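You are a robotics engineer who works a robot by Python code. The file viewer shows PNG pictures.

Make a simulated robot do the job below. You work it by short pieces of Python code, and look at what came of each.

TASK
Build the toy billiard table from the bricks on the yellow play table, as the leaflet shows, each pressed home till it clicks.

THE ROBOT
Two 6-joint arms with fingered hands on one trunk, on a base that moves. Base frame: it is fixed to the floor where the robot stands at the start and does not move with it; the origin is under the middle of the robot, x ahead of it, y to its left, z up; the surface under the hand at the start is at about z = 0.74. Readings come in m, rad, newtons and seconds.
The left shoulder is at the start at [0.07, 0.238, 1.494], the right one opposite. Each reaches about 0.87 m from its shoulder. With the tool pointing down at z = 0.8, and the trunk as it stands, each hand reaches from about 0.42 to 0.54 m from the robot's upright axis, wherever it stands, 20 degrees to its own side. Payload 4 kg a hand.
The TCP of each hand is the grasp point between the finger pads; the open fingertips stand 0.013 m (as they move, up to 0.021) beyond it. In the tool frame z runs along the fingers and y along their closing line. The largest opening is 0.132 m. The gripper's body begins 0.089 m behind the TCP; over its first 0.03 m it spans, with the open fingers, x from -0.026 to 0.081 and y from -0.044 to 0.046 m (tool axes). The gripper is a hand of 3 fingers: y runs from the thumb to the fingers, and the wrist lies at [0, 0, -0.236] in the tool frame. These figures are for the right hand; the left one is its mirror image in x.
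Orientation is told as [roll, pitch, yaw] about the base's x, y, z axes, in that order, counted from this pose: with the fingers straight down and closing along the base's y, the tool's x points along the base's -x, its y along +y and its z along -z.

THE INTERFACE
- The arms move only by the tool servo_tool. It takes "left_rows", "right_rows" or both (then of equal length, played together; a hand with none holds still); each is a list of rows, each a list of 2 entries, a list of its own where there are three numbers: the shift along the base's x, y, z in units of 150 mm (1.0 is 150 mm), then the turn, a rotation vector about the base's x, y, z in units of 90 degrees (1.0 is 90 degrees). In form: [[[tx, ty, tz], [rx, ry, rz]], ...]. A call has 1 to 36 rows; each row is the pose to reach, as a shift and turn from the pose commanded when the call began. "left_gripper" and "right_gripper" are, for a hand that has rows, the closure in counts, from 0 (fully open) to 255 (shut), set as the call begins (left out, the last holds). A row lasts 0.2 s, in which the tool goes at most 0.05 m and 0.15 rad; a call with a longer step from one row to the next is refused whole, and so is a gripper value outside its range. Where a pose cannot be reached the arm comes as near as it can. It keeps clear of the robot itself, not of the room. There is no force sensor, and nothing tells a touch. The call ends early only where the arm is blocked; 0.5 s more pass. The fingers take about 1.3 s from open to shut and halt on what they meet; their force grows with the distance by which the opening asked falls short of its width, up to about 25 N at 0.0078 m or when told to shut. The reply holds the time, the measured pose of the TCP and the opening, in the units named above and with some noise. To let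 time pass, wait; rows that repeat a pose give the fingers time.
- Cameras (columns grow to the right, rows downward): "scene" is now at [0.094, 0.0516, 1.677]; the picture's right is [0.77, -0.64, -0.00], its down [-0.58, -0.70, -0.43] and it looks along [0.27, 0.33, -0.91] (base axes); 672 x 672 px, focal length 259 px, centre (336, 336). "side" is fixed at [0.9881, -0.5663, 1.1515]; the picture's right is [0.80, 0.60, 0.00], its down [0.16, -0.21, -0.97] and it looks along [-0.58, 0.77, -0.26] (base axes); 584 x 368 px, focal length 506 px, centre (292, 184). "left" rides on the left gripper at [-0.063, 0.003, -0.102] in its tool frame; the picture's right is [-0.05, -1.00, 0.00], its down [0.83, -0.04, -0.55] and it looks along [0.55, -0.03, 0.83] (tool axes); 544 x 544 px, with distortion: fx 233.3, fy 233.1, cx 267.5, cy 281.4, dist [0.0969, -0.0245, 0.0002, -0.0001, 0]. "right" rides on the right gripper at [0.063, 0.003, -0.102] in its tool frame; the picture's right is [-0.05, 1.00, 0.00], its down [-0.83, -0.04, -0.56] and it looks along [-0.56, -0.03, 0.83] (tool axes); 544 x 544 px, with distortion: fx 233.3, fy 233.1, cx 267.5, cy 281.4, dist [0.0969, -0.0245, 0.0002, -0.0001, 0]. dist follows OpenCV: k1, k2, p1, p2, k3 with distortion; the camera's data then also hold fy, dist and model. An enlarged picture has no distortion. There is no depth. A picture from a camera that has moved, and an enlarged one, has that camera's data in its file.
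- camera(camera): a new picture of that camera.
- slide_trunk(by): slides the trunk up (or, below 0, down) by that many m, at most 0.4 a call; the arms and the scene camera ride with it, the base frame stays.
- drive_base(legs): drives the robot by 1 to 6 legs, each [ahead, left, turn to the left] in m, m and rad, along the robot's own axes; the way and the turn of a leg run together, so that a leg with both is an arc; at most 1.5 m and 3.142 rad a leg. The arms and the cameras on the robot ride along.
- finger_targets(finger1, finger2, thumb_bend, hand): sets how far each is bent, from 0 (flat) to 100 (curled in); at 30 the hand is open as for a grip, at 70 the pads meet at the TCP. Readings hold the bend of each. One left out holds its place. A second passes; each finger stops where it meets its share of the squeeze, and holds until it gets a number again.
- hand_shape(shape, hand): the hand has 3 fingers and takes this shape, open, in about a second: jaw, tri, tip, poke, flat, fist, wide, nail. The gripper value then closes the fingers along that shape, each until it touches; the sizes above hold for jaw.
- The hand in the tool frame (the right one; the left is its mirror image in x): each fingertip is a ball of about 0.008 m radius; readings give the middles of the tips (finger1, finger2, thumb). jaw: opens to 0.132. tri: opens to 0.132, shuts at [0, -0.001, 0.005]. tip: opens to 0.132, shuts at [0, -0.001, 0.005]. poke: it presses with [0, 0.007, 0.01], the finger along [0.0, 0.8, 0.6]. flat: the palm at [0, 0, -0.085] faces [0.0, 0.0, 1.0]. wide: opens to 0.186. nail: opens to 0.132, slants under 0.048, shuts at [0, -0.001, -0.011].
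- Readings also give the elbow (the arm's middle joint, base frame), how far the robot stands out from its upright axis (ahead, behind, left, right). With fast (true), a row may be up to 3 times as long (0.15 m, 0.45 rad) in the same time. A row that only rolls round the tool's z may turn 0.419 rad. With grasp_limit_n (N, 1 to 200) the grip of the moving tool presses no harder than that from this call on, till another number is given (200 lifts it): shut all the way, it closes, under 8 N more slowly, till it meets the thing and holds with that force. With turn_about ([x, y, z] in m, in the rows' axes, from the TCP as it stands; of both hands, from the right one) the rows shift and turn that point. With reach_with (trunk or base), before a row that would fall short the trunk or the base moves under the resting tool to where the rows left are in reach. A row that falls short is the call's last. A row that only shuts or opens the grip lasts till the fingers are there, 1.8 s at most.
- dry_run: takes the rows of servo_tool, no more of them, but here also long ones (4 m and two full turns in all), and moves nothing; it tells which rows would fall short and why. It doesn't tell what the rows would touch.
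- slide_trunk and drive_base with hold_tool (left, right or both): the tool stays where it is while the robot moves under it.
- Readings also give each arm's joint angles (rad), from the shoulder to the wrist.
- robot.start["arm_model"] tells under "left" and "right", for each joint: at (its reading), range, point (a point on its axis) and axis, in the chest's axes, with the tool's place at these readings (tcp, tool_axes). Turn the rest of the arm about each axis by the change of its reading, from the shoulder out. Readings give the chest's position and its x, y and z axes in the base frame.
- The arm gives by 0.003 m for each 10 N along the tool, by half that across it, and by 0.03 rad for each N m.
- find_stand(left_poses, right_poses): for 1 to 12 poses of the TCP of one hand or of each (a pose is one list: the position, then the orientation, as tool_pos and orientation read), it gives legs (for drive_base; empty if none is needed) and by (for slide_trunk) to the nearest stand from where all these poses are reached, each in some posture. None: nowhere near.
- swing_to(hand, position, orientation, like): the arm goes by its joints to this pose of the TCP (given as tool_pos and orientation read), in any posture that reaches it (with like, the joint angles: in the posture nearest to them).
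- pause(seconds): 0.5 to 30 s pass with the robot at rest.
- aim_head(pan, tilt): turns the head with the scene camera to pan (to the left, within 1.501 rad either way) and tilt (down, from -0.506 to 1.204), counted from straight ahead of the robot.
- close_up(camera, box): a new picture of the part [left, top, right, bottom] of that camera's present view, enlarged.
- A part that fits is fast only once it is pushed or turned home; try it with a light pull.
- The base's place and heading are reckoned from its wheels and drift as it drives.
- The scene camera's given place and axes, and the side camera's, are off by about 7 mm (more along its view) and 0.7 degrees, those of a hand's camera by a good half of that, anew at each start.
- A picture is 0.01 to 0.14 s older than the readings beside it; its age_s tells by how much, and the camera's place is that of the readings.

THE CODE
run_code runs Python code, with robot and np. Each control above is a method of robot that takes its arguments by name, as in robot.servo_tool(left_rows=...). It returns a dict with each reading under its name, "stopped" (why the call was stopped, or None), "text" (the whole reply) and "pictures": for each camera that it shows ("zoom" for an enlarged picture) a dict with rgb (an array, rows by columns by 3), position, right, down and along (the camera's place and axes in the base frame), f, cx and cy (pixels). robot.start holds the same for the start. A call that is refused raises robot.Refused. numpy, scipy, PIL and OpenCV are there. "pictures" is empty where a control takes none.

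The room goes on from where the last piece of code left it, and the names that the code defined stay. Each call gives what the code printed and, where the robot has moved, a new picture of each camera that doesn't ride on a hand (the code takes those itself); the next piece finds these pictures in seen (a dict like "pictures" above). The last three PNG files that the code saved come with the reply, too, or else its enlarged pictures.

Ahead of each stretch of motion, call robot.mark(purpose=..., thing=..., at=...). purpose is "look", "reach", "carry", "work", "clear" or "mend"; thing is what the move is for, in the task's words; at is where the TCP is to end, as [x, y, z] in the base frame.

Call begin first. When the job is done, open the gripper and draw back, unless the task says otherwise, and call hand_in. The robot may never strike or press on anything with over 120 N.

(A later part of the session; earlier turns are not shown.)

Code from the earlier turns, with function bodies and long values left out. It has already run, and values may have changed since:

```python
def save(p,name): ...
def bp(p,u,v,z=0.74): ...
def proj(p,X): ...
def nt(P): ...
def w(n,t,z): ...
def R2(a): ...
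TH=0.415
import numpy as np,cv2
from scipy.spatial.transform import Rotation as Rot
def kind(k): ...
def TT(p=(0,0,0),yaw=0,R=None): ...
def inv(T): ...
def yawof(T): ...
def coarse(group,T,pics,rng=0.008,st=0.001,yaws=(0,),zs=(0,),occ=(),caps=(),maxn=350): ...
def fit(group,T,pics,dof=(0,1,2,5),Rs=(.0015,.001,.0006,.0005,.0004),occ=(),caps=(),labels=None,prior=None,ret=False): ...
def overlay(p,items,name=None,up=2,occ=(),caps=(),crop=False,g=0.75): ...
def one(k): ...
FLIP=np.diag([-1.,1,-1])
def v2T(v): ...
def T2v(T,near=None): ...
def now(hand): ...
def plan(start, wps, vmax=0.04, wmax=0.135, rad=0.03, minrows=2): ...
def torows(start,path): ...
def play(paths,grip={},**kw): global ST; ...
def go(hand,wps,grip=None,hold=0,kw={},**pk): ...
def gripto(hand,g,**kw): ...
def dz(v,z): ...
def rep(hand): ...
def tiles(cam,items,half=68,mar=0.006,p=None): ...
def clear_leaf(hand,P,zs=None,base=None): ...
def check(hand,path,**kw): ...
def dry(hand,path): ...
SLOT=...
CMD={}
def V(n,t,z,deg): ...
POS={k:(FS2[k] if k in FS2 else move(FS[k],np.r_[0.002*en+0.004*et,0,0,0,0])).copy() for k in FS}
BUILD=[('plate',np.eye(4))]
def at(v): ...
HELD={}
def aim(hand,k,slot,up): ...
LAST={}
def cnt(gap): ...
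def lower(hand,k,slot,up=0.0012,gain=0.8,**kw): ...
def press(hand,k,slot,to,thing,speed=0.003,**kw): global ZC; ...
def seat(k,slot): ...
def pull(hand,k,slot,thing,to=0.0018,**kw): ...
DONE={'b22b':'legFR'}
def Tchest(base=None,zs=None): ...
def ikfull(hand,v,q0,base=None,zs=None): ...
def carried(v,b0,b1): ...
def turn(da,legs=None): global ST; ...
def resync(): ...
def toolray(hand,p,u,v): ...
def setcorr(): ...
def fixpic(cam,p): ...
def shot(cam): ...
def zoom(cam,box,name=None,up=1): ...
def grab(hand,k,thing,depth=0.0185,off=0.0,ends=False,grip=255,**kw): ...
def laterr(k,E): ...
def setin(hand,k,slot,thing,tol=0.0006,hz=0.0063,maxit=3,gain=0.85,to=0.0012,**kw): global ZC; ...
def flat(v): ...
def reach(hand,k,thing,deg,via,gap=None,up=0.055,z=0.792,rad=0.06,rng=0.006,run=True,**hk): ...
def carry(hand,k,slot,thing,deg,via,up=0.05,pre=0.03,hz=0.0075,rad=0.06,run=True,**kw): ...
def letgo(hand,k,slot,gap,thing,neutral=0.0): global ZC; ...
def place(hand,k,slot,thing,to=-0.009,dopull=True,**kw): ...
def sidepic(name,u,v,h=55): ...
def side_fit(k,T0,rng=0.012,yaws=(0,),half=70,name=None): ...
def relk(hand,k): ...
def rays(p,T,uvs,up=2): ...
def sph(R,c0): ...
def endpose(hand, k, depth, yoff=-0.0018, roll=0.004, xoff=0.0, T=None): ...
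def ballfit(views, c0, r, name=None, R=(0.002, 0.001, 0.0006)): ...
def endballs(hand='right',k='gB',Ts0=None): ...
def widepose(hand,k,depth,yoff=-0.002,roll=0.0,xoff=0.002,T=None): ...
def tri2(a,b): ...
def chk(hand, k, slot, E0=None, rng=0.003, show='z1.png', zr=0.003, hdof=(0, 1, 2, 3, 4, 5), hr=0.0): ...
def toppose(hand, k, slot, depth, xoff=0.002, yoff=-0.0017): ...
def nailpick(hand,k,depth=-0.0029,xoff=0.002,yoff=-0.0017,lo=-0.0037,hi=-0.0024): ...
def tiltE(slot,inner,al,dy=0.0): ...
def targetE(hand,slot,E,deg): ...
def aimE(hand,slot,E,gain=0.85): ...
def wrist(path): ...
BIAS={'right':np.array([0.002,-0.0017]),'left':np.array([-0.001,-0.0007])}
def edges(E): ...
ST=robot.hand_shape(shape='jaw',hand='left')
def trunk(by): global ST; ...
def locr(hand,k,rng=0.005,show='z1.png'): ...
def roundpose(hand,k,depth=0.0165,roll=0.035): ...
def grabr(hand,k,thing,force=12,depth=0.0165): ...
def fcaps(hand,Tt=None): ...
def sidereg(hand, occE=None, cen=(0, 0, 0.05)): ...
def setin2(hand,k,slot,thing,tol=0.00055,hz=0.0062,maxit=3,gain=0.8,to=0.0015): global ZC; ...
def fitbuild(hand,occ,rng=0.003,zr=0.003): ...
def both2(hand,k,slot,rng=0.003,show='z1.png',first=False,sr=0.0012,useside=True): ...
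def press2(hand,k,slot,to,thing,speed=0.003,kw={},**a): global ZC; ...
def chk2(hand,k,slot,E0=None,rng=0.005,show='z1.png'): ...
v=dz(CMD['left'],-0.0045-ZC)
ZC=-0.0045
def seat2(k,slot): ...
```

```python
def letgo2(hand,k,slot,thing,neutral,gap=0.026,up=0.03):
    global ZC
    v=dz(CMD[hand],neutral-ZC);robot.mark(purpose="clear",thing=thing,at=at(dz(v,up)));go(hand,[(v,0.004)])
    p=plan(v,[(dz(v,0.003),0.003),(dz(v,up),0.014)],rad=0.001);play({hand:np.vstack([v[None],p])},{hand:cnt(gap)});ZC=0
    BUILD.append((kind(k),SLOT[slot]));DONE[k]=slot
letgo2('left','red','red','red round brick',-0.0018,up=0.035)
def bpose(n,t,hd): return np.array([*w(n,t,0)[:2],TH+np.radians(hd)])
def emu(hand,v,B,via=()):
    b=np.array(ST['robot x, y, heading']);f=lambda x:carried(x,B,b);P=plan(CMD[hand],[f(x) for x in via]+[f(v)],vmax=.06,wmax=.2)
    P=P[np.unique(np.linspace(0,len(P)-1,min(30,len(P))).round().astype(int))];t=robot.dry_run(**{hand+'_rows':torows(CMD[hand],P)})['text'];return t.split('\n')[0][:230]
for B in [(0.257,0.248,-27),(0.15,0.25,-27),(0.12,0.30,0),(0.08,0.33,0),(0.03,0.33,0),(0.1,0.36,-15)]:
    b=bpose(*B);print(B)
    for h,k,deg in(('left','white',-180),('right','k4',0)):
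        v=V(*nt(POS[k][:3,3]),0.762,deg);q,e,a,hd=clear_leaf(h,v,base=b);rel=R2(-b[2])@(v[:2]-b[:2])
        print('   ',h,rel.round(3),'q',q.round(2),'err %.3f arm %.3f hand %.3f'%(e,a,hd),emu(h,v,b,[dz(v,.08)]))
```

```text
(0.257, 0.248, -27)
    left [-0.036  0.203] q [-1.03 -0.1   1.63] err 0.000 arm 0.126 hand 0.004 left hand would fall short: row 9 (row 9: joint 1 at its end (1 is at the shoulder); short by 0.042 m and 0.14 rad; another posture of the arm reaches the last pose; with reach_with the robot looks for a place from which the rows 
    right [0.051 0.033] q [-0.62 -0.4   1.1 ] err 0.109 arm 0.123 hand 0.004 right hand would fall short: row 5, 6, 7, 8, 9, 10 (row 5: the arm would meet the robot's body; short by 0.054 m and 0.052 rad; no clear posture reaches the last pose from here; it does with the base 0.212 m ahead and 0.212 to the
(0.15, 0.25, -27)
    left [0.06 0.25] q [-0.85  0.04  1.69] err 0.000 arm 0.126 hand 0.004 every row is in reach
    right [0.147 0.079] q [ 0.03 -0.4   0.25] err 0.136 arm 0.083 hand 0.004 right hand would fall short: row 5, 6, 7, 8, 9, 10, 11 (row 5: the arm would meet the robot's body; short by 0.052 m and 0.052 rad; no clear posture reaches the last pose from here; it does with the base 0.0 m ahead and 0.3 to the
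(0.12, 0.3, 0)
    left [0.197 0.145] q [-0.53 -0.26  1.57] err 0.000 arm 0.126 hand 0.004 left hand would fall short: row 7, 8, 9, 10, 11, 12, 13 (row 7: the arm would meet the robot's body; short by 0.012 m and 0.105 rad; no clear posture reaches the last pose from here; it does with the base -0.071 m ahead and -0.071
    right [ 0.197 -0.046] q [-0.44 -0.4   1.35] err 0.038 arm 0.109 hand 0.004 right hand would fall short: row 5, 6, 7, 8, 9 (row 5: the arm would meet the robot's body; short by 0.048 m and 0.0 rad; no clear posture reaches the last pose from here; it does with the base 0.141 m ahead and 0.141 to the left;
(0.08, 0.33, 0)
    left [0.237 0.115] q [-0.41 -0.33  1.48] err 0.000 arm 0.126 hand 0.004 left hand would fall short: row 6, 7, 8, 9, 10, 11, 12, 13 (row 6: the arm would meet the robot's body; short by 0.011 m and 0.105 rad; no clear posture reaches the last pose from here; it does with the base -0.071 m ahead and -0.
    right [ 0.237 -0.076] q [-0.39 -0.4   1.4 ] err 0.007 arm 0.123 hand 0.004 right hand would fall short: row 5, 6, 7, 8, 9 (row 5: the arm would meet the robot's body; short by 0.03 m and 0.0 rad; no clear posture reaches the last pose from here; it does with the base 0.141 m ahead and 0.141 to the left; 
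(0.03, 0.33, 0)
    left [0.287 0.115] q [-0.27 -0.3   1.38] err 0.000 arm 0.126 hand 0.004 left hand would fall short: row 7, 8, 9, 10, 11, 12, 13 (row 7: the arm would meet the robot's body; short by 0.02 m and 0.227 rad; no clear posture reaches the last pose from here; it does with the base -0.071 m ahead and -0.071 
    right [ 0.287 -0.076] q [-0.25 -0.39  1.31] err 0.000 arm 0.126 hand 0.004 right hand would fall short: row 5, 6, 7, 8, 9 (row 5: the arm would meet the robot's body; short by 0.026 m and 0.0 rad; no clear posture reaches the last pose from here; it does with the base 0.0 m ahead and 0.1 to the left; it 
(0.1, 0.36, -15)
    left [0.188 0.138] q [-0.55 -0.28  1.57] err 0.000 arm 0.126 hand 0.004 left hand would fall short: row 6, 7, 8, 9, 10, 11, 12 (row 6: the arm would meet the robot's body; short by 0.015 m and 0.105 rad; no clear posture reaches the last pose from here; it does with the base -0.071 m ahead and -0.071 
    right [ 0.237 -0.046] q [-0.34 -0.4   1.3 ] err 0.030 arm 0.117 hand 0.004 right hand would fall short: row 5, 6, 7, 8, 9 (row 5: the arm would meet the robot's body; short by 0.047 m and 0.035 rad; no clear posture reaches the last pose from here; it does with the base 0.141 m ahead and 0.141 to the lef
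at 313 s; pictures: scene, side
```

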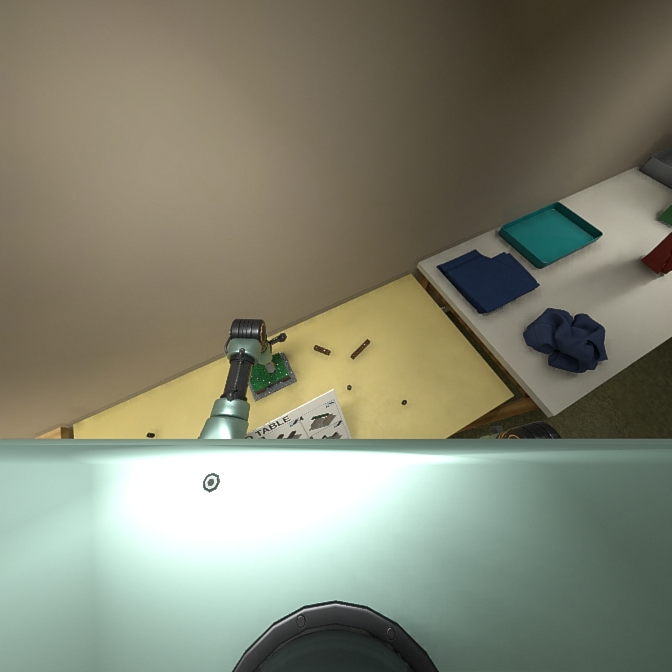

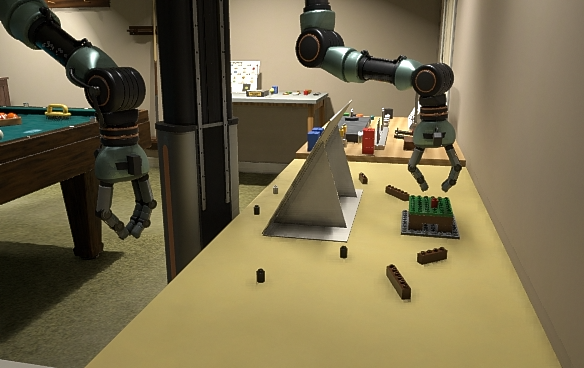

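```python
bL=np.array(ST['robot x, y, heading']);print(nt(bL),np.degrees(bL[2]-TH))
W=nt(POS['white'][:3,3]);K4=nt(POS['k4'][:3,3]);print(W,K4)
def ok(t): return 'OK' if t.startswith('every') else t[t.find('(')+1:t.find('(')+95]
for deg in (-250,-220,-180,-135,-90):
    for roll in (0.09,):
        v=V(*W,0.762,deg);v[3]=roll
        for hd in (-27,-15,-5):
            print(deg,roll,hd,ok(emu('left',v,bpose(0.257,0.248,hd),[V(0.33,0.62,0.85,deg),dz(v,.06)])))
for B in [(0.11,0.385,28),(0.13,0.38,28),(0.15,0.40,28),(0.12,0.46,0),(0.2,0.46,0),(0.10,0.32,45)]:
    v=V(*K4,0.762,B[2]);v[3]=0.09;b=bpose(*B);print(B,(R2(-b[2])@(v[:2]-b[:2])).round(3),ok(emu('right',v,b,[dz(v,.08)])))
D=shot('side');print([nt(bp(D,*uv,z)) if 0 else None for uv,z in ()])
for uv,z in(((100,255),0.0),((150,110),0.82),((150,110),0.78),((150,140),0.66)):
    d=D['along']+(uv[0]-D['cx'])/D['f']*D['right']+(uv[1]-D['cy'])/D['f']*D['down'];P=D['position']+d*(z-D['position'][2])/d[2];print(uv,z,nt(P))
```

```text
[0.257 0.248] -26.814424812122525
[0.317 0.445] [0.317 0.254]
-250 0.09 -27 row 13: joint 1 at its end (1 is at the shoulder); short by 0.039 m and 0.175 rad; another pos
-250 0.09 -15 row 15: joint 1 at its end (1 is at the shoulder); short by 0.013 m and 0.07 rad; another post
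-250 0.09 -5 row 17: joint 6 at its end (1 is at the shoulder); short by 0.004 m and 0.838 rad; another pos
-220 0.09 -27 row 10: joint 1 at its end (1 is at the shoulder); short by 0.017 m and 0.07 rad; another post
-220 0.09 -15 row 12: joint 1 at its end (1 is at the shoulder); short by 0.004 m and 0.017 rad; another pos
-220 0.09 -5 OK
-180 0.09 -27 row 9: joint 1 at its end (1 is at the shoulder); short by 0.053 m and 0.157 rad; another post
-180 0.09 -15 row 10: joint 1 at its end (1 is at the shoulder); short by 0.048 m and 0.157 rad; another pos
-180 0.09 -5 OK
-135 0.09 -27 row 9: joint 1 at its end (1 is at the shoulder); short by 0.052 m and 0.07 rad; another postu
-135 0.09 -15 row 9: joint 1 at its end (1 is at the shoulder); short by 0.042 m and 0.087 rad; another post
-135 0.09 -5 OK
-90 0.09 -27 row 9: joint 1 at its end (1 is at the shoulder); short by 0.049 m and 0.0 rad; another postur
-90 0.09 -15 row 9: joint 1 at its end (1 is at the shoulder); short by 0.039 m and 0.017 rad; another post
-90 0.09 -5 OK
(0.11, 0.385, 28) [ 0.121 -0.213] OK
(0.13, 0.38, 28) [ 0.106 -0.199] OK
(0.15, 0.4, 28) [ 0.079 -0.207] OK
(0.12, 0.46, 0) [ 0.197 -0.206] OK
(0.2, 0.46, 0) [ 0.117 -0.206] OK
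(0.1, 0.32, 45) [ 0.107 -0.2  ] OK
[]
(100, 255) 0.0 [-1.009  1.463]
(150, 110) 0.82 [-0.714  1.622]
(150, 110) 0.78 [-0.881  1.928]
(150, 140) 0.66 [-0.706  1.585]
at 313 s; pictures: scene, side
```

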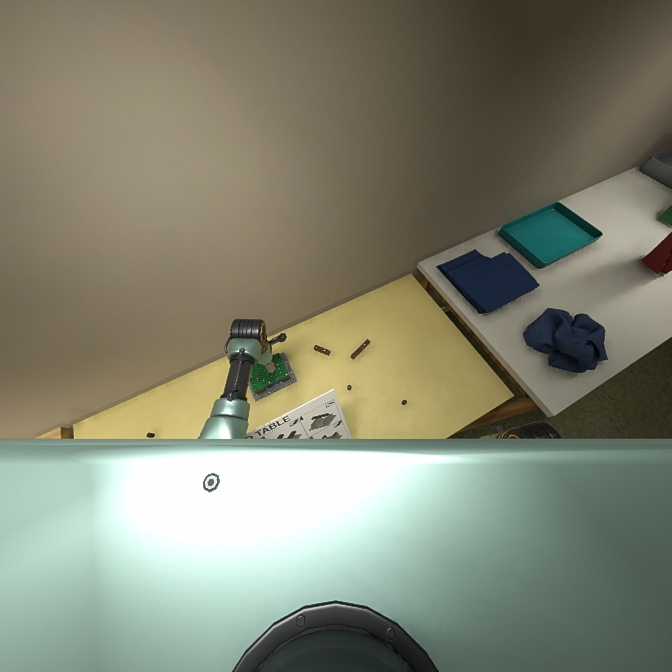

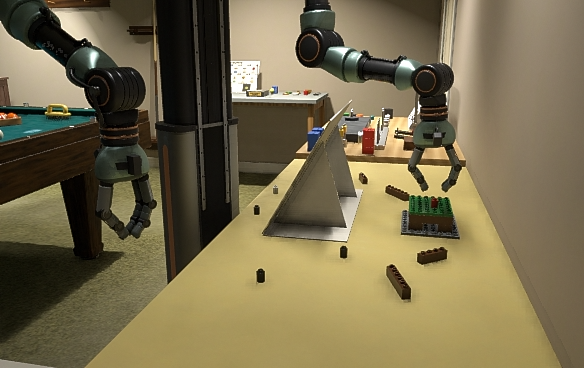

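```python
c=CMD['left'].copy();P1=V(0.55,0.68,0.85,-92);P1[3:5]=[0.03,-0.007]
p=plan(c,[V(0.72,0.52,0.865,-90)+[0,0,0,.04,0,0],P1],rad=0.09);check('left',wrist(p))
robot.mark(purpose="reach",thing="white round brick",at=at(V(*W,0.762,0)))
play({'left':p},{'left':cnt(0.032)})
turn(np.radians(22));resync()
c=CMD['left'].copy();v=V(*W,0.797,-75);v[3:5]=[0.05,-0.007]
p=plan(c,[V(0.305,0.60,0.84,-75)+[0,0,0,.04,0,0],dz(v,0.025),(v,0.015)],rad=0.06);check('left',p);dry('left',np.vstack([p,dz(v,-0.035)]))
```

```text
check left rows 14 ik err 0.004 arm clr 0.051 hand clr 0.039 qmin [-1.15 -0.01  1.46] qmax [0.01 1.07 1.73]
left meas-carried [7.2 4.  1.5 8.2 3.1 8.4]
right meas-carried [-3.2  3.1 -1.4 -5.5 -5.9  5.7]
base [0.259 0.244] heading -5.7 zs 1.4639
left resync [0.  0.  1.5 8.2 3.1 0. ] reading-cam [ 1.9 -0.7 -0.3]
right resync [ 0.   0.  -1.4 -5.5 -5.9  0. ] reading-cam [-0.7 -0.3  0.5]
check left rows 12 ik err 0.003 arm clr 0.144 hand clr 0.021 qmin [-1.15 -0.12  1.7 ] qmax [-0.98  1.05  1.97]
left hand would fall short: row 2, 3, 4 (row 2: joint 1 at its end (1 is at the shoulder); short by 0.02 m and 0.017 rad; another posture of the arm reaches the last pose; with reach_with the robot looks for a place from which the rows are in reach)
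left fingertips at the last pose, as now bent (base frame): [[0.14, 0.54, 0.759], [0.125, 0.558, 0.759], [0.093, 0.517, 0.757]]
at 318 s; pictures: scene, side
```

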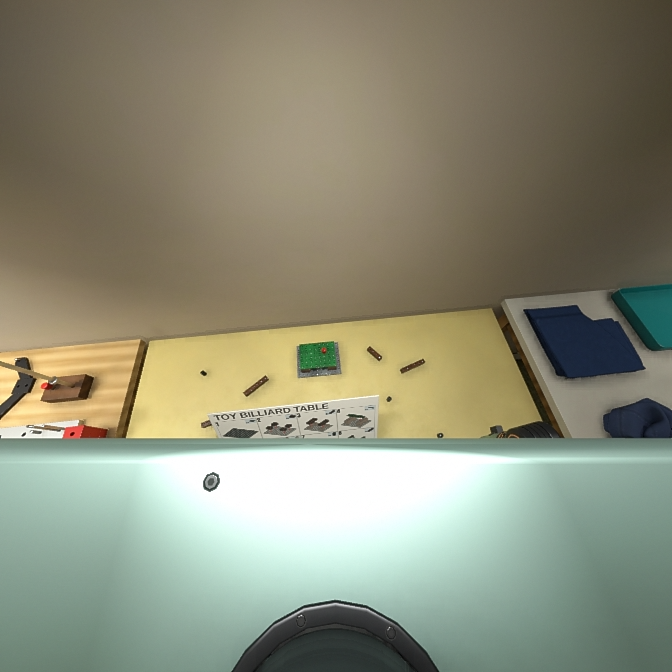

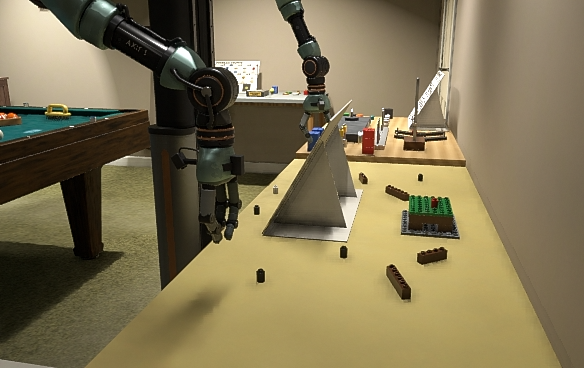

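```python
print(nt(c),c[2],ST['left_joint angles'])
v=V(*W,0.795,-75);v[3:5]=[0.05,-0.007]
for nv,zv in((0.32,0.82),(0.33,0.81),(0.34,0.80)):
    p=plan(c,[V(nv+0.02,0.66,zv,-72)+[0,0,0,.03,0,0],V(nv,0.53,zv-0.005,-75)+[0,0,0,.04,0,0],(v,0.025)],rad=0.06)
    r=robot.dry_run(left_rows=torows(CMD['left'],np.vstack([p,dz(v,-0.015),dz(v,-0.035)])))['text'];print(nv,zv,ok(r));check('left',p)
    if r.startswith('every'):break
if r.startswith('every'):
    robot.mark(purpose="reach",thing="white round brick",at=at(dz(v,-0.033)))
    play({'left':np.vstack([p,p[-1:]])});rep('left');locr('left','white',0.012);save(shot('left'),'z2.png')
```

```text
[0.385 0.753] 0.85 [-1.164, 1.079, 0.0, 1.691, 0.812, -0.445, 0.723]
0.32 0.82 OK
check left rows 11 ik err 0.000 arm clr 0.143 hand clr 0.020 qmin [-1.13 -0.11  1.69] qmax [-0.98  1.03  1.89]
left nt [0.318 0.444] z 0.7954 yaw -74.8 meas-cmd mm [ 0.89 -0.24  0.39] mrad [4.  5.5 2.9] gap 0.034 tips [[-0.0123, 0.0248, 0.0051], [0.0114, 0.025, 0.0051], [-0.0004, -0.0264, 0.0043]] q [-1.0, -0.145, 0.0, 1.826, -0.129, -0.773, 0.332] zs 1.4639
white [0.319  0.4501] z 0.7436 yaw -23.78 tilt [0. 0.] moved [-0.2  5.5  0. ] 1.57 {'n': 154, 'N': 155, 'sg': 0.49, 'sd': [0.02, 0.02, 0.0, 0.0, 0.0, 0.0]}
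at 321 s; pictures: scene, side, z1.png, z2.png
```

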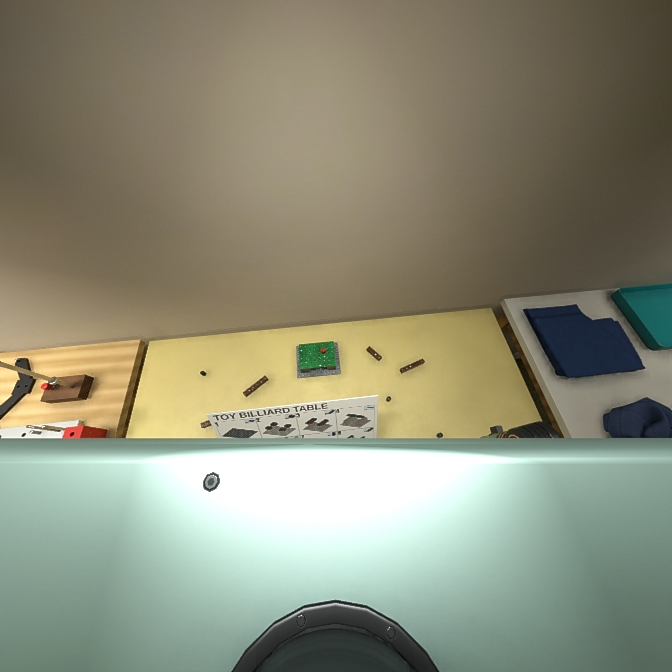

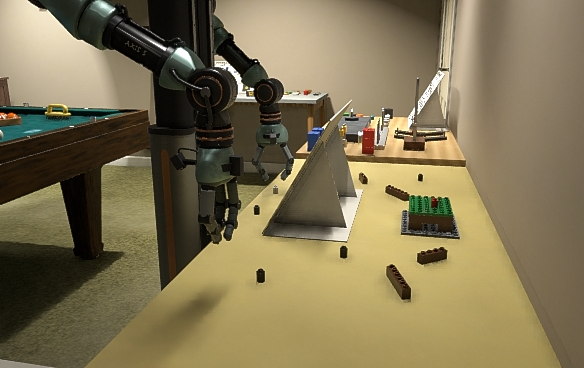

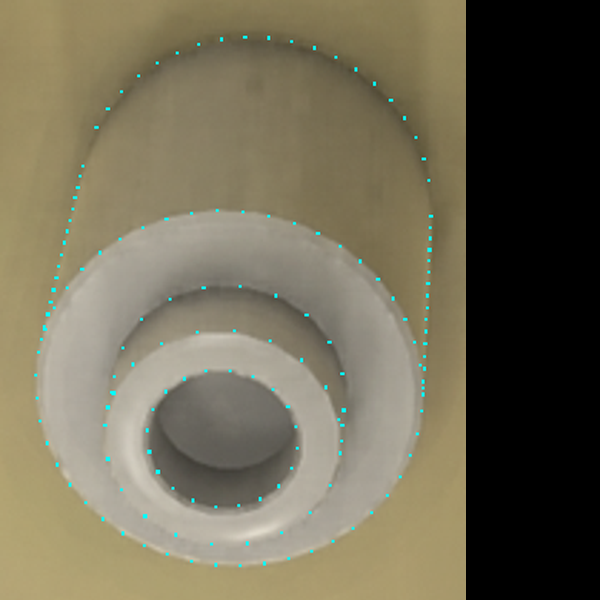

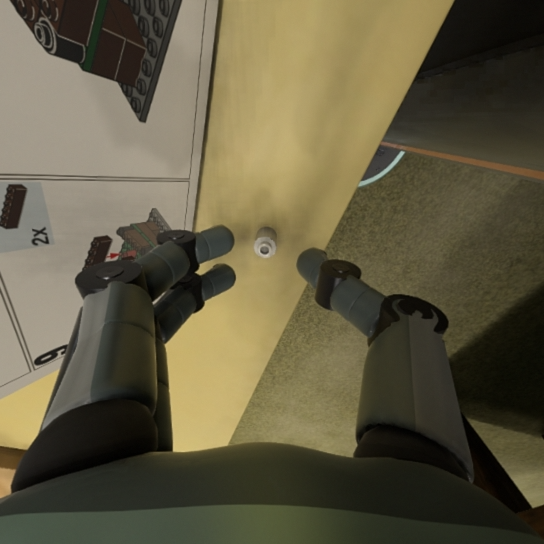

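```python
def roundpose(hand,k,depth=0.0187,roll=0.08):
    m=T2v(now(hand),CMD[hand][5]);b=BIAS[hand]
    return widepose(hand,k,depth,xoff=b[0],yoff=b[1]+0.002,roll=roll,T=TT(POS[k][:3,3],m[5]))
def grabr(hand,k,thing,force=6,depth=0.0187):
    v=roundpose(hand,k,depth);robot.mark(purpose="reach",thing=thing,at=at(v))
    go(hand,[(dz(v,0.02),0.01),(v,0.009)],rad=0.006,hold=1)
    locr(hand,k,0.003,show=None);H=relk(hand,k);e=H[:2,3]-BIAS[hand]-[0,0.002]
    if np.abs(e).max()>0.002 or abs(H[2,3]-depth)>0.002:
        v=roundpose(hand,k,depth);c=CMD[hand];go(hand,[(c+0.85*(v-c),0.003)],hold=1);locr(hand,k,0.003,show=None);H=relk(hand,k)
    gripto(hand,255,grasp_limit_n=force);rep(hand)
    HELD[hand]=TT([BIAS[hand][0],BIAS[hand][1]+0.002,depth-0.001],R=Rot.from_rotvec([0.09,0,0]).as_matrix()@FLIP)
    Tt=now(hand);g=one(k);caps=fcaps(hand,Tt);T=Tt@HELD[hand];ps=tiles(hand,[(g,T)],half=60,mar=.003)
    T,s=coarse(g,T,ps,rng=0.002,st=.0004,zs=(0,),caps=caps);T,i=fit(g,T,ps,dof=range(5),caps=caps,prior=[.001,.001,.0003,.04,.04,1],Rs=(.0006,.0005,.0004));H=inv(Tt)@T;HELD[hand]=H
    print('in hand',(H[:3,3]*1e3).round(2),(H[:2,2]*1e3).round(0),round(s,2),i);overlay(ps[0],[(g,T)],'z1.png',caps=caps,up=1.6,g=.6)
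grabr('left','white','white round brick')
D=shot('side');u,v_=proj(D,POS['white'][:3,3]+[0,0,.02])[0];sidepic('z3.png',u,v_,49);
```

```text
white [0.3189 0.4495] z 0.7436 yaw -23.78 tilt [0. 0.] moved [ 0.2 -0.5  0. ] 1.85 {'n': 153, 'N': 156, 'sg': 1.34, 'sd': [0.04, 0.04, 0.0, 0.0, 0.0, 0.0]}
  part in tool: mm [ 0.18  0.57 19.57] up mrad [ 0.5 85.9] yaw 51.42
left nt [0.317 0.449] z 0.7634 yaw -75.3 meas-cmd mm [ 2.38 -1.25  1.7 ] mrad [10.3  5.9 -5.2] gap 0.0057 tips [[-0.0123, 0.011, 0.0059], [0.0116, 0.0135, 0.005], [-0.0007, -0.0133, 0.0048]] q [-0.934, -0.113, 0.0, 1.676, -0.145, -0.661, 0.374] zs 1.4639
in hand [-1.76  1.95 17.98] [12. 81.] 2.17 {'n': 102, 'N': 106, 'sg': 0.83, 'sd': [0.14, 0.15, 0.25, 4.79, 5.17, 0.0]}
at 324 s; pictures: scene, side, z1.png, z3.png
```

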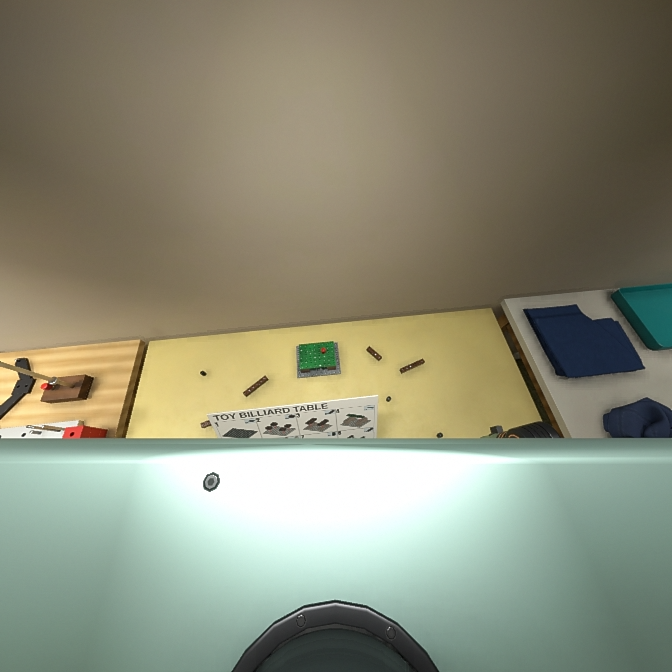

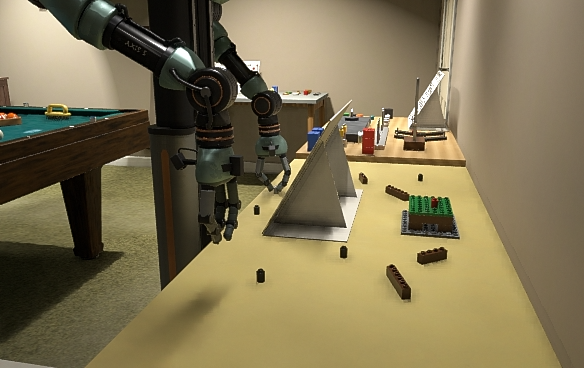

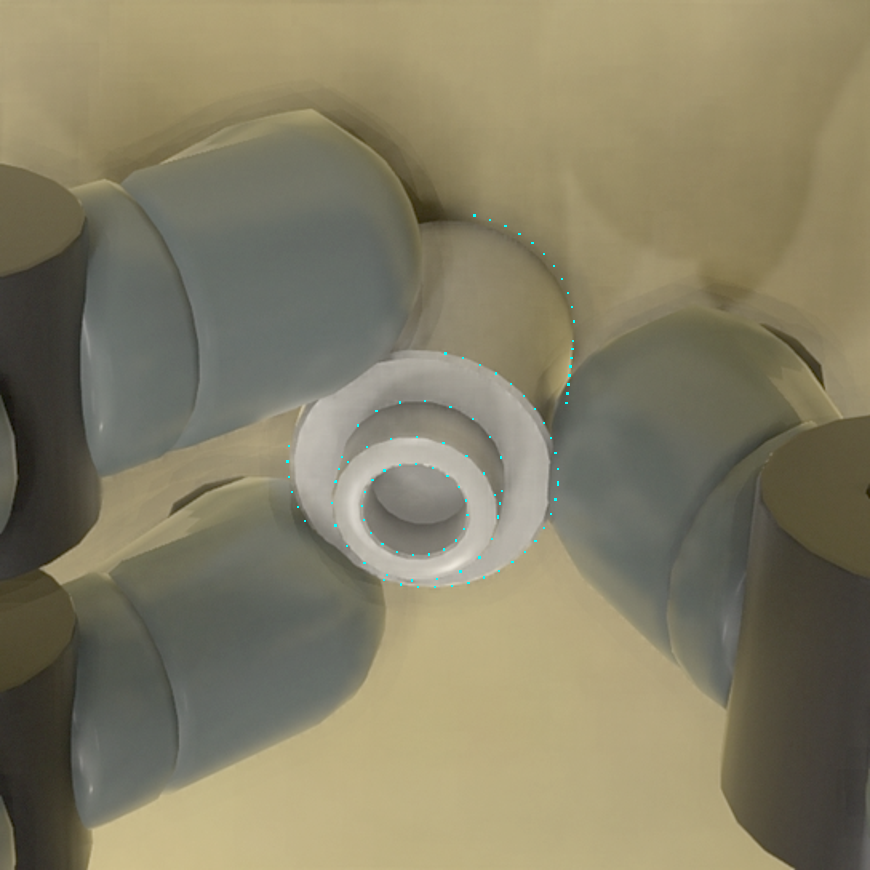

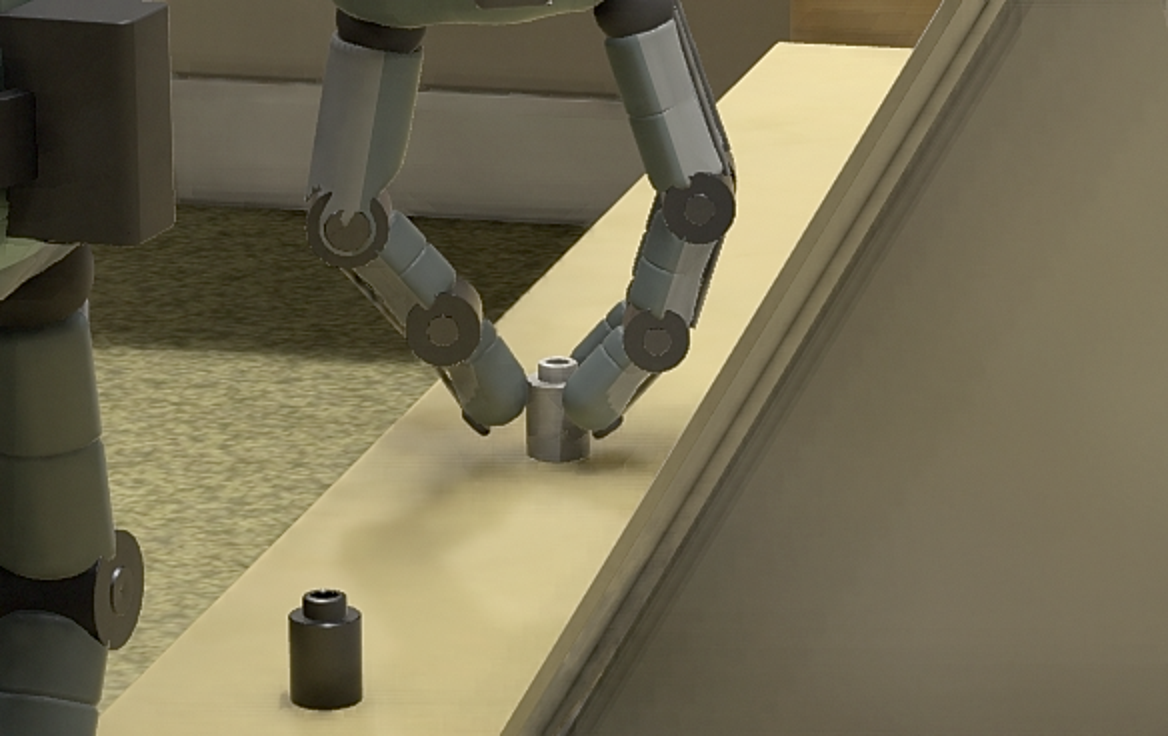

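```python
def heldr(hand,k,name='z1.png',pz=.0004):
    Tt=now(hand);g=one(k);caps=fcaps(hand,Tt);T=Tt@HELD[hand];ps=tiles(hand,[(g,T)],half=60,mar=.003)
    T,s=coarse(g,T,ps,rng=0.002,st=.0004,zs=(0,),caps=caps);T,i=fit(g,T,ps,dof=range(5),caps=caps,prior=[.001,.001,pz,.05,.05,1],Rs=(.0007,.0005,.0004));H=inv(Tt)@T;HELD[hand]=H
    print('in hand',(H[:3,3]*1e3).round(2),(H[:2,2]*1e3).round(0),round(s,2),i)
    if name:overlay(ps[0],[(g,T)],name,caps=caps,up=1.6,g=.6)
    return s
c=CMD['left'].copy();v=dz(c,0.014);robot.mark(purpose="carry",thing="white round brick",at=at(v))
go('left',[(v,0.007)]);rep('left');heldr('left','white')
D=shot('side');u,v_=proj(D,POS['white'][:3,3]+[0,0,.03])[0];sidepic('z3.png',u,v_,49);
```

```text
left nt [0.318 0.449] z 0.7773 yaw -75.3 meas-cmd mm [ 2.87 -0.62  1.54] mrad [ 6.8  3.7 -5.8] gap 0.006 tips [[-0.012, 0.0117, 0.0048], [0.0121, 0.0121, 0.0053], [0.0004, -0.0108, 0.0037]] q [-0.97, -0.122, 0.0, 1.744, -0.141, -0.693, 0.358] zs 1.4639
in hand [-1.91  3.08 18.2 ] [43. 70.] 2.06 {'n': 88, 'N': 91, 'sg': 0.85, 'sd': [0.17, 0.21, 0.3, 6.69, 6.32, 0.0]}
at 326 s; pictures: scene, side, z1.png, z3.png
```

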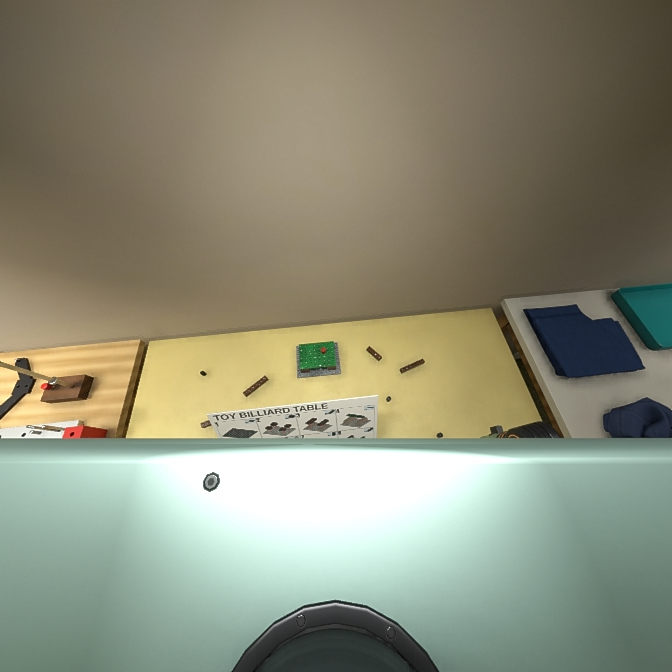

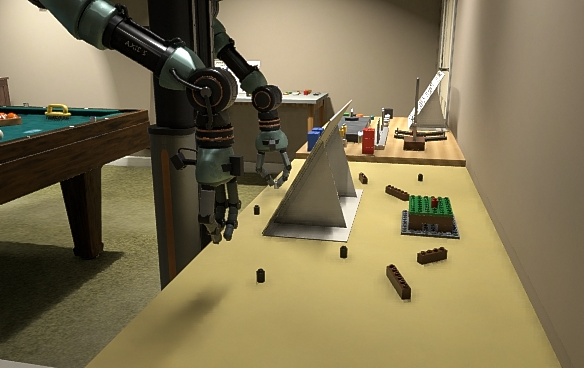

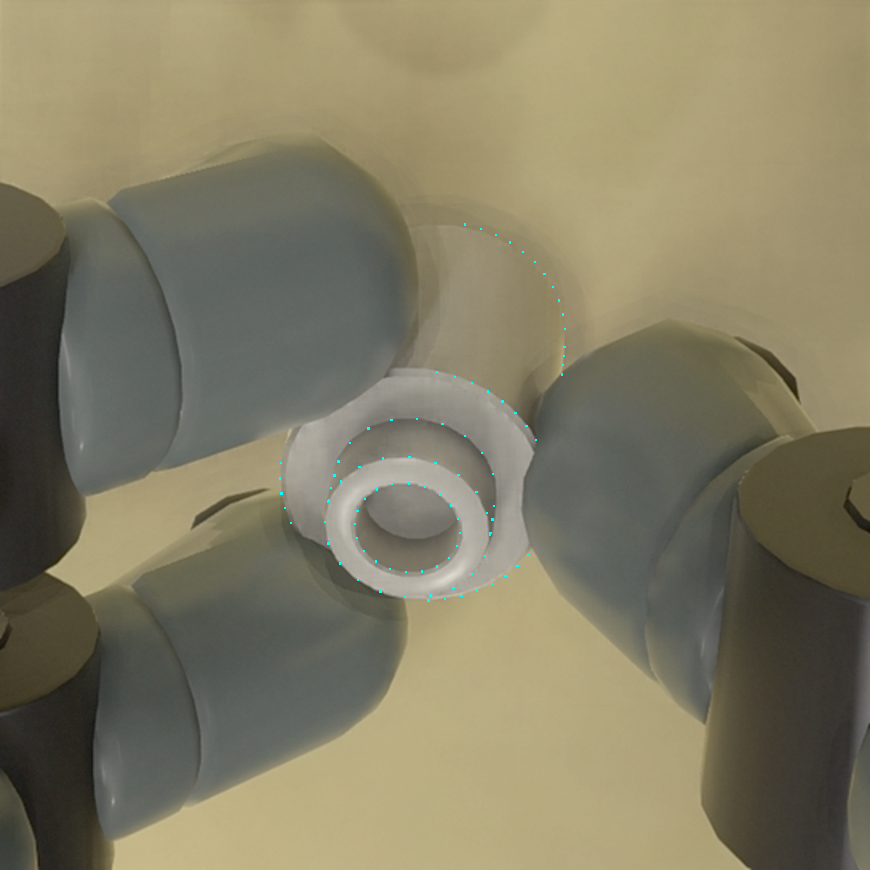

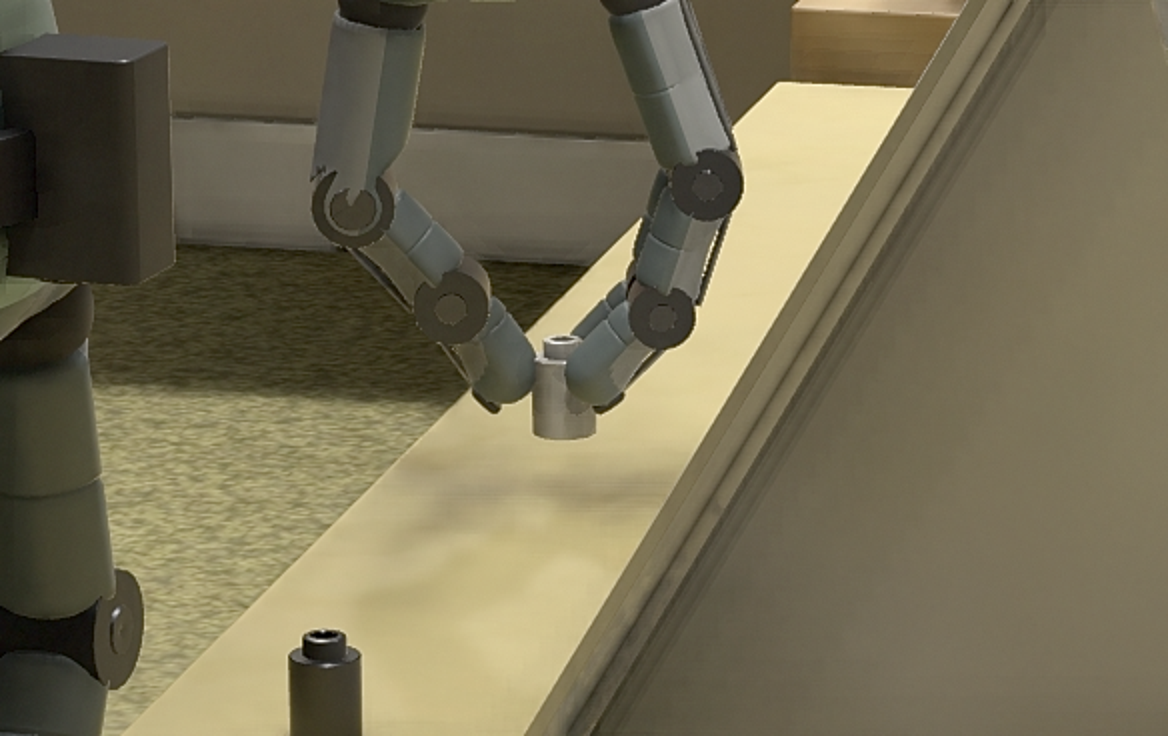

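```python
import inspect
print({k:(nt(v[:3,3]),round(v[2,3],4),round(np.degrees(yawof(v)),1)) for k,v in POS.items()})
print(CMD)
print(DONE)
print({k:(np.round(v[:3,3]*1e3,1)) for k,v in SLOT.items()})
print(HELD)
heldr('left','white')
print(ST if not isinstance(ST,dict) else {k:v for k,v in ST.items() if k not in('pictures',)})
```

```text
{'b22a': (array([ 0.377, -0.14 ]), np.float64(0.7422), np.float64(100.0)), 'gA': (array([ 0.376, -0.018]), np.float64(0.7439), np.float64(113.9)), 'b26a': (array([ 0.443, -0.009]), np.float64(0.7419), np.float64(99.8)), 'k1': (array([ 0.431, -0.107]), np.float64(0.7428), np.float64(23.8)), 'gB': (array([ 0.56 , -0.116]), np.float64(0.7441), np.float64(10.0)), 'k2': (array([0.566, 0.029]), np.float64(0.74), np.float64(23.8)), 'b16a': (array([ 0.675, -0.075]), np.float64(0.7431), np.float64(131.9)), 'b14a': (array([0.739, 0.056]), np.float64(0.7428), np.float64(62.8)), 'b22b': (array([0.788, 0.022]), np.float64(0.7426), np.float64(10.8)), 'plate': (array([0.742, 0.273]), np.float64(0.7448), np.float64(114.8)), 'b22c': (array([0.788, 0.386]), np.float64(0.7437), np.float64(46.6)), 'b26b': (array([0.771, 0.498]), np.float64(0.7444), np.float64(165.9)), 'b16b': (array([0.66 , 0.496]), np.float64(0.7434), np.float64(150.2)), 'red': (array([0.777, 0.657]), np.float64(0.7436), np.float64(0.0)), 'k3': (array([0.724, 0.69 ]), np.float64(0.7436), np.float64(23.8)), 'gC': (array([0.65 , 0.686]), np.float64(0.7435), np.float64(106.3)), 'b14b': (array([0.549, 0.638]), np.float64(0.7423), np.float64(131.1)), 'b22d': (array([0.522, 0.727]), np.float64(0.7429), np.float64(87.9)), 'k4': (array([0.317, 0.254]), np.float64(0.74), np.float64(23.8)), 'white': (array([0.319, 0.449]), np.float64(0.7436), np.float64(0.0)), 'gB_t': (array([ 0.559, -0.117]),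 np.float64(0.7472), np.float64(10.2))}
{'right': array([0.41597355, 0.0092092 , 0.85      , 0.        , 0.        ,
       0.31480019]), 'left': array([ 0.10693429,  0.53970582,  0.77574522,  0.07597899, -0.00547859,
       -0.89399694])}
{'b22b': 'legFR', 'b22a': 'legNR', 'b22c': 'legFL', 'b22d': 'legNL', 'b26b': 'barL', 'b26a': 'barR', 'gB': 'gM', 'gA': 'gN', 'gC': 'gF', 'red': 'red'}
{'legFR': array([-48. , -32. ,   6.4]), 'legNR': array([-48. ,  32. ,   6.4]), 'legFL': array([ 48. , -32. ,   6.4]), 'legNL': array([48. , 32. ,  6.4]), 'barL': array([48. ,  0. , 25.6]), 'barR': array([-48. ,   0. ,  25.6]), 'gM': array([ 0. ,  0. , 44.8]), 'gF': array([  0. , -32. ,  44.8]), 'gN': array([ 0. , 32. , 44.8]), 'white': array([24. ,  8. , 51.2]), 'red': array([-24. ,  -8. ,  51.2]), 'kFL': array([ 56. , -40. ,  51.2]), 'kNL': array([56. , 40. , 51.2]), 'kFR': array([-56. , -40. ,  51.2]), 'kNR': array([-56. ,  40. ,  51.2]), 'railL': array([56. ,  0. , 51.2]), 'railR': array([-56. ,   0. ,  51.2]), 'railF': array([  0. , -40. ,  51.2]), 'railN': array([ 0. , 40. , 51.2])}
{'right': array([[-0.99997905, -0.00590915, -0.00264359,  0.00239168],
       [-0.0059003 ,  0.999977  , -0.00334534, -0.00219476],
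       [ 0.0026633 , -0.00332968, -0.99999091,  0.03844257],
       [ 0.        ,  0.        ,  0.        ,  1.        ]]), 'left': array([[-9.99088882e-01,  1.89592152e-04,  4.26775163e-02,
        -1.91130852e-03],
       [ 3.18903305e-03,  9.97526120e-01,  7.02244320e-02,
         3.07651796e-03],
       [-4.25586232e-02,  7.02965492e-02, -9.96617860e-01,
         1.82035827e-02],
       [ 0.00000000e+00,  0.00000000e+00,  0.00000000e+00,
         1.00000000e+00]])}
in hand [-2.    3.06 18.27] [48. 72.] 2.22 {'n': 87, 'N': 91, 'sg': 0.76, 'sd': [0.17, 0.21, 0.29, 6.41, 5.91, 0.0]}
{'stopped': None, 'text': "time_s: 326.4\nleft_tool_pos: [0.1099, 0.5384, 0.7784]\nleft_orientation: [0.084, 0.0, -0.899]\nleft_finger_gap: 0.006\nleft_shape: jaw\nleft_bend: [68.0, 67.0, 69.0]\nleft_fingertips: [[-0.012, 0.0117, 0.0048], [0.0121, 0.0121, 0.0053], [0.0004, -0.0108, 0.0037]]\nleft_joint angles: [-0.97, -0.122, 0.0, 1.744, -0.141, -0.693, 0.358]\nleft_elbow: [-0.0931, 0.4605, 1.2611]\nright_tool_pos: [0.4156, 0.0064, 0.8483]\nright_orientation: [-0.005, -0.008, 0.312]\nright_finger_gap: 0.0059\nright_shape: fingers\nright_bend: [70.0, 70.0, 70.0]\nright_fingertips: [[0.0114, 0.0085, 0.0047], [-0.0124, 0.0077, 0.0052], [0.0003, -0.0097, 0.0041]]\nright_joint angles: [-0.801, 0.665, 0.0, 1.897, 0.511, -1.038, -1.332]\nright_elbow: [0.1871, -0.1163, 1.2644]\nleft joints allow a turn about the tool's z of: [3.316, -2.618]\ntrunk travel left (down, up): [-0.91, 0.03]\nrobot x, y, heading: [0.1384, 0.3274, 0.315]\nstands out: [0.265, 0.252, 0.298, 0.509]\nchest position: [0.1362, 0.3261, 1.4639]\nchest axes: [[0.9505, 0.3107, 0.0006], [-0.3107, 0.9505, 0.0008], [-0.0003, -0.0009, 1.0]]\nhead pan, tilt: [-0.002, 1.1]", 'time_s': 326.4, 'left_tool_pos': [0.1099, 0.5384, 0.7784], 'left_orientation':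 [0.084, 0.0, -0.899], 'left_finger_gap': 0.006, 'left_shape': 'jaw', 'left_bend': [68.0, 67.0, 69.0], 'left_fingertips': [[-0.012, 0.0117, 0.0048], [0.0121, 0.0121, 0.0053], [0.0004, -0.0108, 0.0037]], 'left_joint angles': [-0.97, -0.122, 0.0, 1.744, -0.141, -0.693, 0.358], 'left_elbow': [-0.0931, 0.4605, 1.2611], 'right_tool_pos': [0.4156, 0.0064, 0.8483], 'right_orientation': [-0.005, -0.008, 0.312], 'right_finger_gap': 0.0059, 'right_shape': 'fingers', 'right_bend': [70.0, 70.0, 70.0], 'right_fingertips': [[0.0114, 0.0085, 0.0047], [-0.0124, 0.0077, 0.0052], [0.0003, -0.0097, 0.0041]], 'right_joint angles': [-0.801, 0.665, 0.0, 1.897, 0.511, -1.038, -1.332], 'right_elbow': [0.1871, -0.1163, 1.2644], "left joints allow a turn about the tool's z of": [3.316, -2.618], 'trunk travel left (down, up)': [-0.91, 0.03], 'robot x, y, heading': [0.1384, 0.3274, 0.315], 'stands out': [0.265, 0.252, 0.298, 0.509], 'chest position': [0.1362, 0.3261, 1.4639], 'chest axes': [[0.9505, 0.3107, 0.0006], [-0.3107, 0.9505, 0.0008], [-0.0003, -0.0009, 1.0]], 'head pan, tilt': [-0.002, 1.1]}
at 326 s; pictures: z1.png
```

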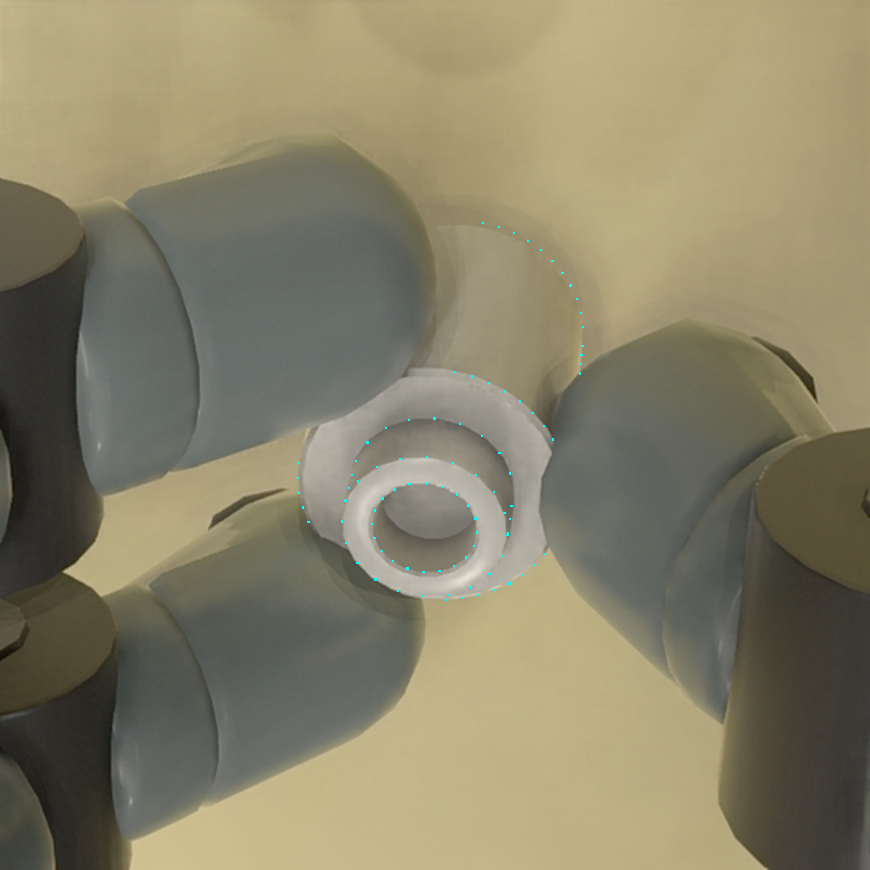

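```python
c=CMD['left'].copy();print(nt(c[:3]),np.degrees(c[5]-TH))
def VR(n,t,z,deg,like):
    # pose with the same tilt (in the tool frame) as 'like'
    T=v2T(like);Tn=TT(w(n,t,z))@TT(yaw=TH+np.radians(deg)-like[5])@TT(R=T[:3,:3]);return T2v(Tn,TH+np.radians(deg))
print(VR(*nt(c[:3]),c[2],np.degrees(c[5]-TH),c),c)
p=plan(c,[(VR(0.321,0.46,0.812,-75,c),0.02),VR(0.322,0.54,0.815,-72,c),VR(0.34,0.66,0.82,-68,c),VR(0.385,0.753,0.85,-67,c)],rad=0.04)
print(len(p));check('left',wrist(p));print(dry({'left':p}) if 1 else 0)
save(shot('scene'),'z2.png')
```

```text
[0.315 0.451] -75.0
[ 0.10660839  0.5396857   0.77574522  0.07597899 -0.00547859 -0.89399694] [ 0.10693429  0.53970582  0.77574522  0.07597899 -0.00547859 -0.89399694]
11
check left rows 11 ik err 0.004 arm clr 0.152 hand clr 0.030 qmin [-1.15 -0.1   1.67] qmax [-0.99  1.04  1.9 ]
Traceback (most recent call last):
  File "code166", line 7, in <module>
    print(len(p));check('left',wrist(p));print(dry({'left':p}) if 1 else 0)
                                               ~~~^^^^^^^^^^^^
TypeError: dry() missing 1 required positional argument: 'path'
at 326 s; pictures: none, as the robot has not moved
```

```python
print(dry('left',p))
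print(np.round([np.r_[nt(v[:3]),v[2]] for v in p],3))
save(shot('scene'),'z2.png')
```

```text
every row is in reach
left fingertips at the last pose, as now bent (base frame): [[0.069, 0.843, 0.847], [0.051, 0.86, 0.847], [0.044, 0.835, 0.846]]
None
[[0.317 0.453 0.783]
 [0.319 0.457 0.799]
 [0.321 0.481 0.813]
 [0.322 0.521 0.814]
 [0.325 0.561 0.816]
 [0.331 0.6   0.817]
 [0.338 0.639 0.82 ]
 [0.349 0.677 0.826]
 [0.365 0.712 0.837]
 [0.378 0.739 0.846]
 [0.385 0.753 0.85 ]]
at 326 s; pictures: scene, side, z2.png
```

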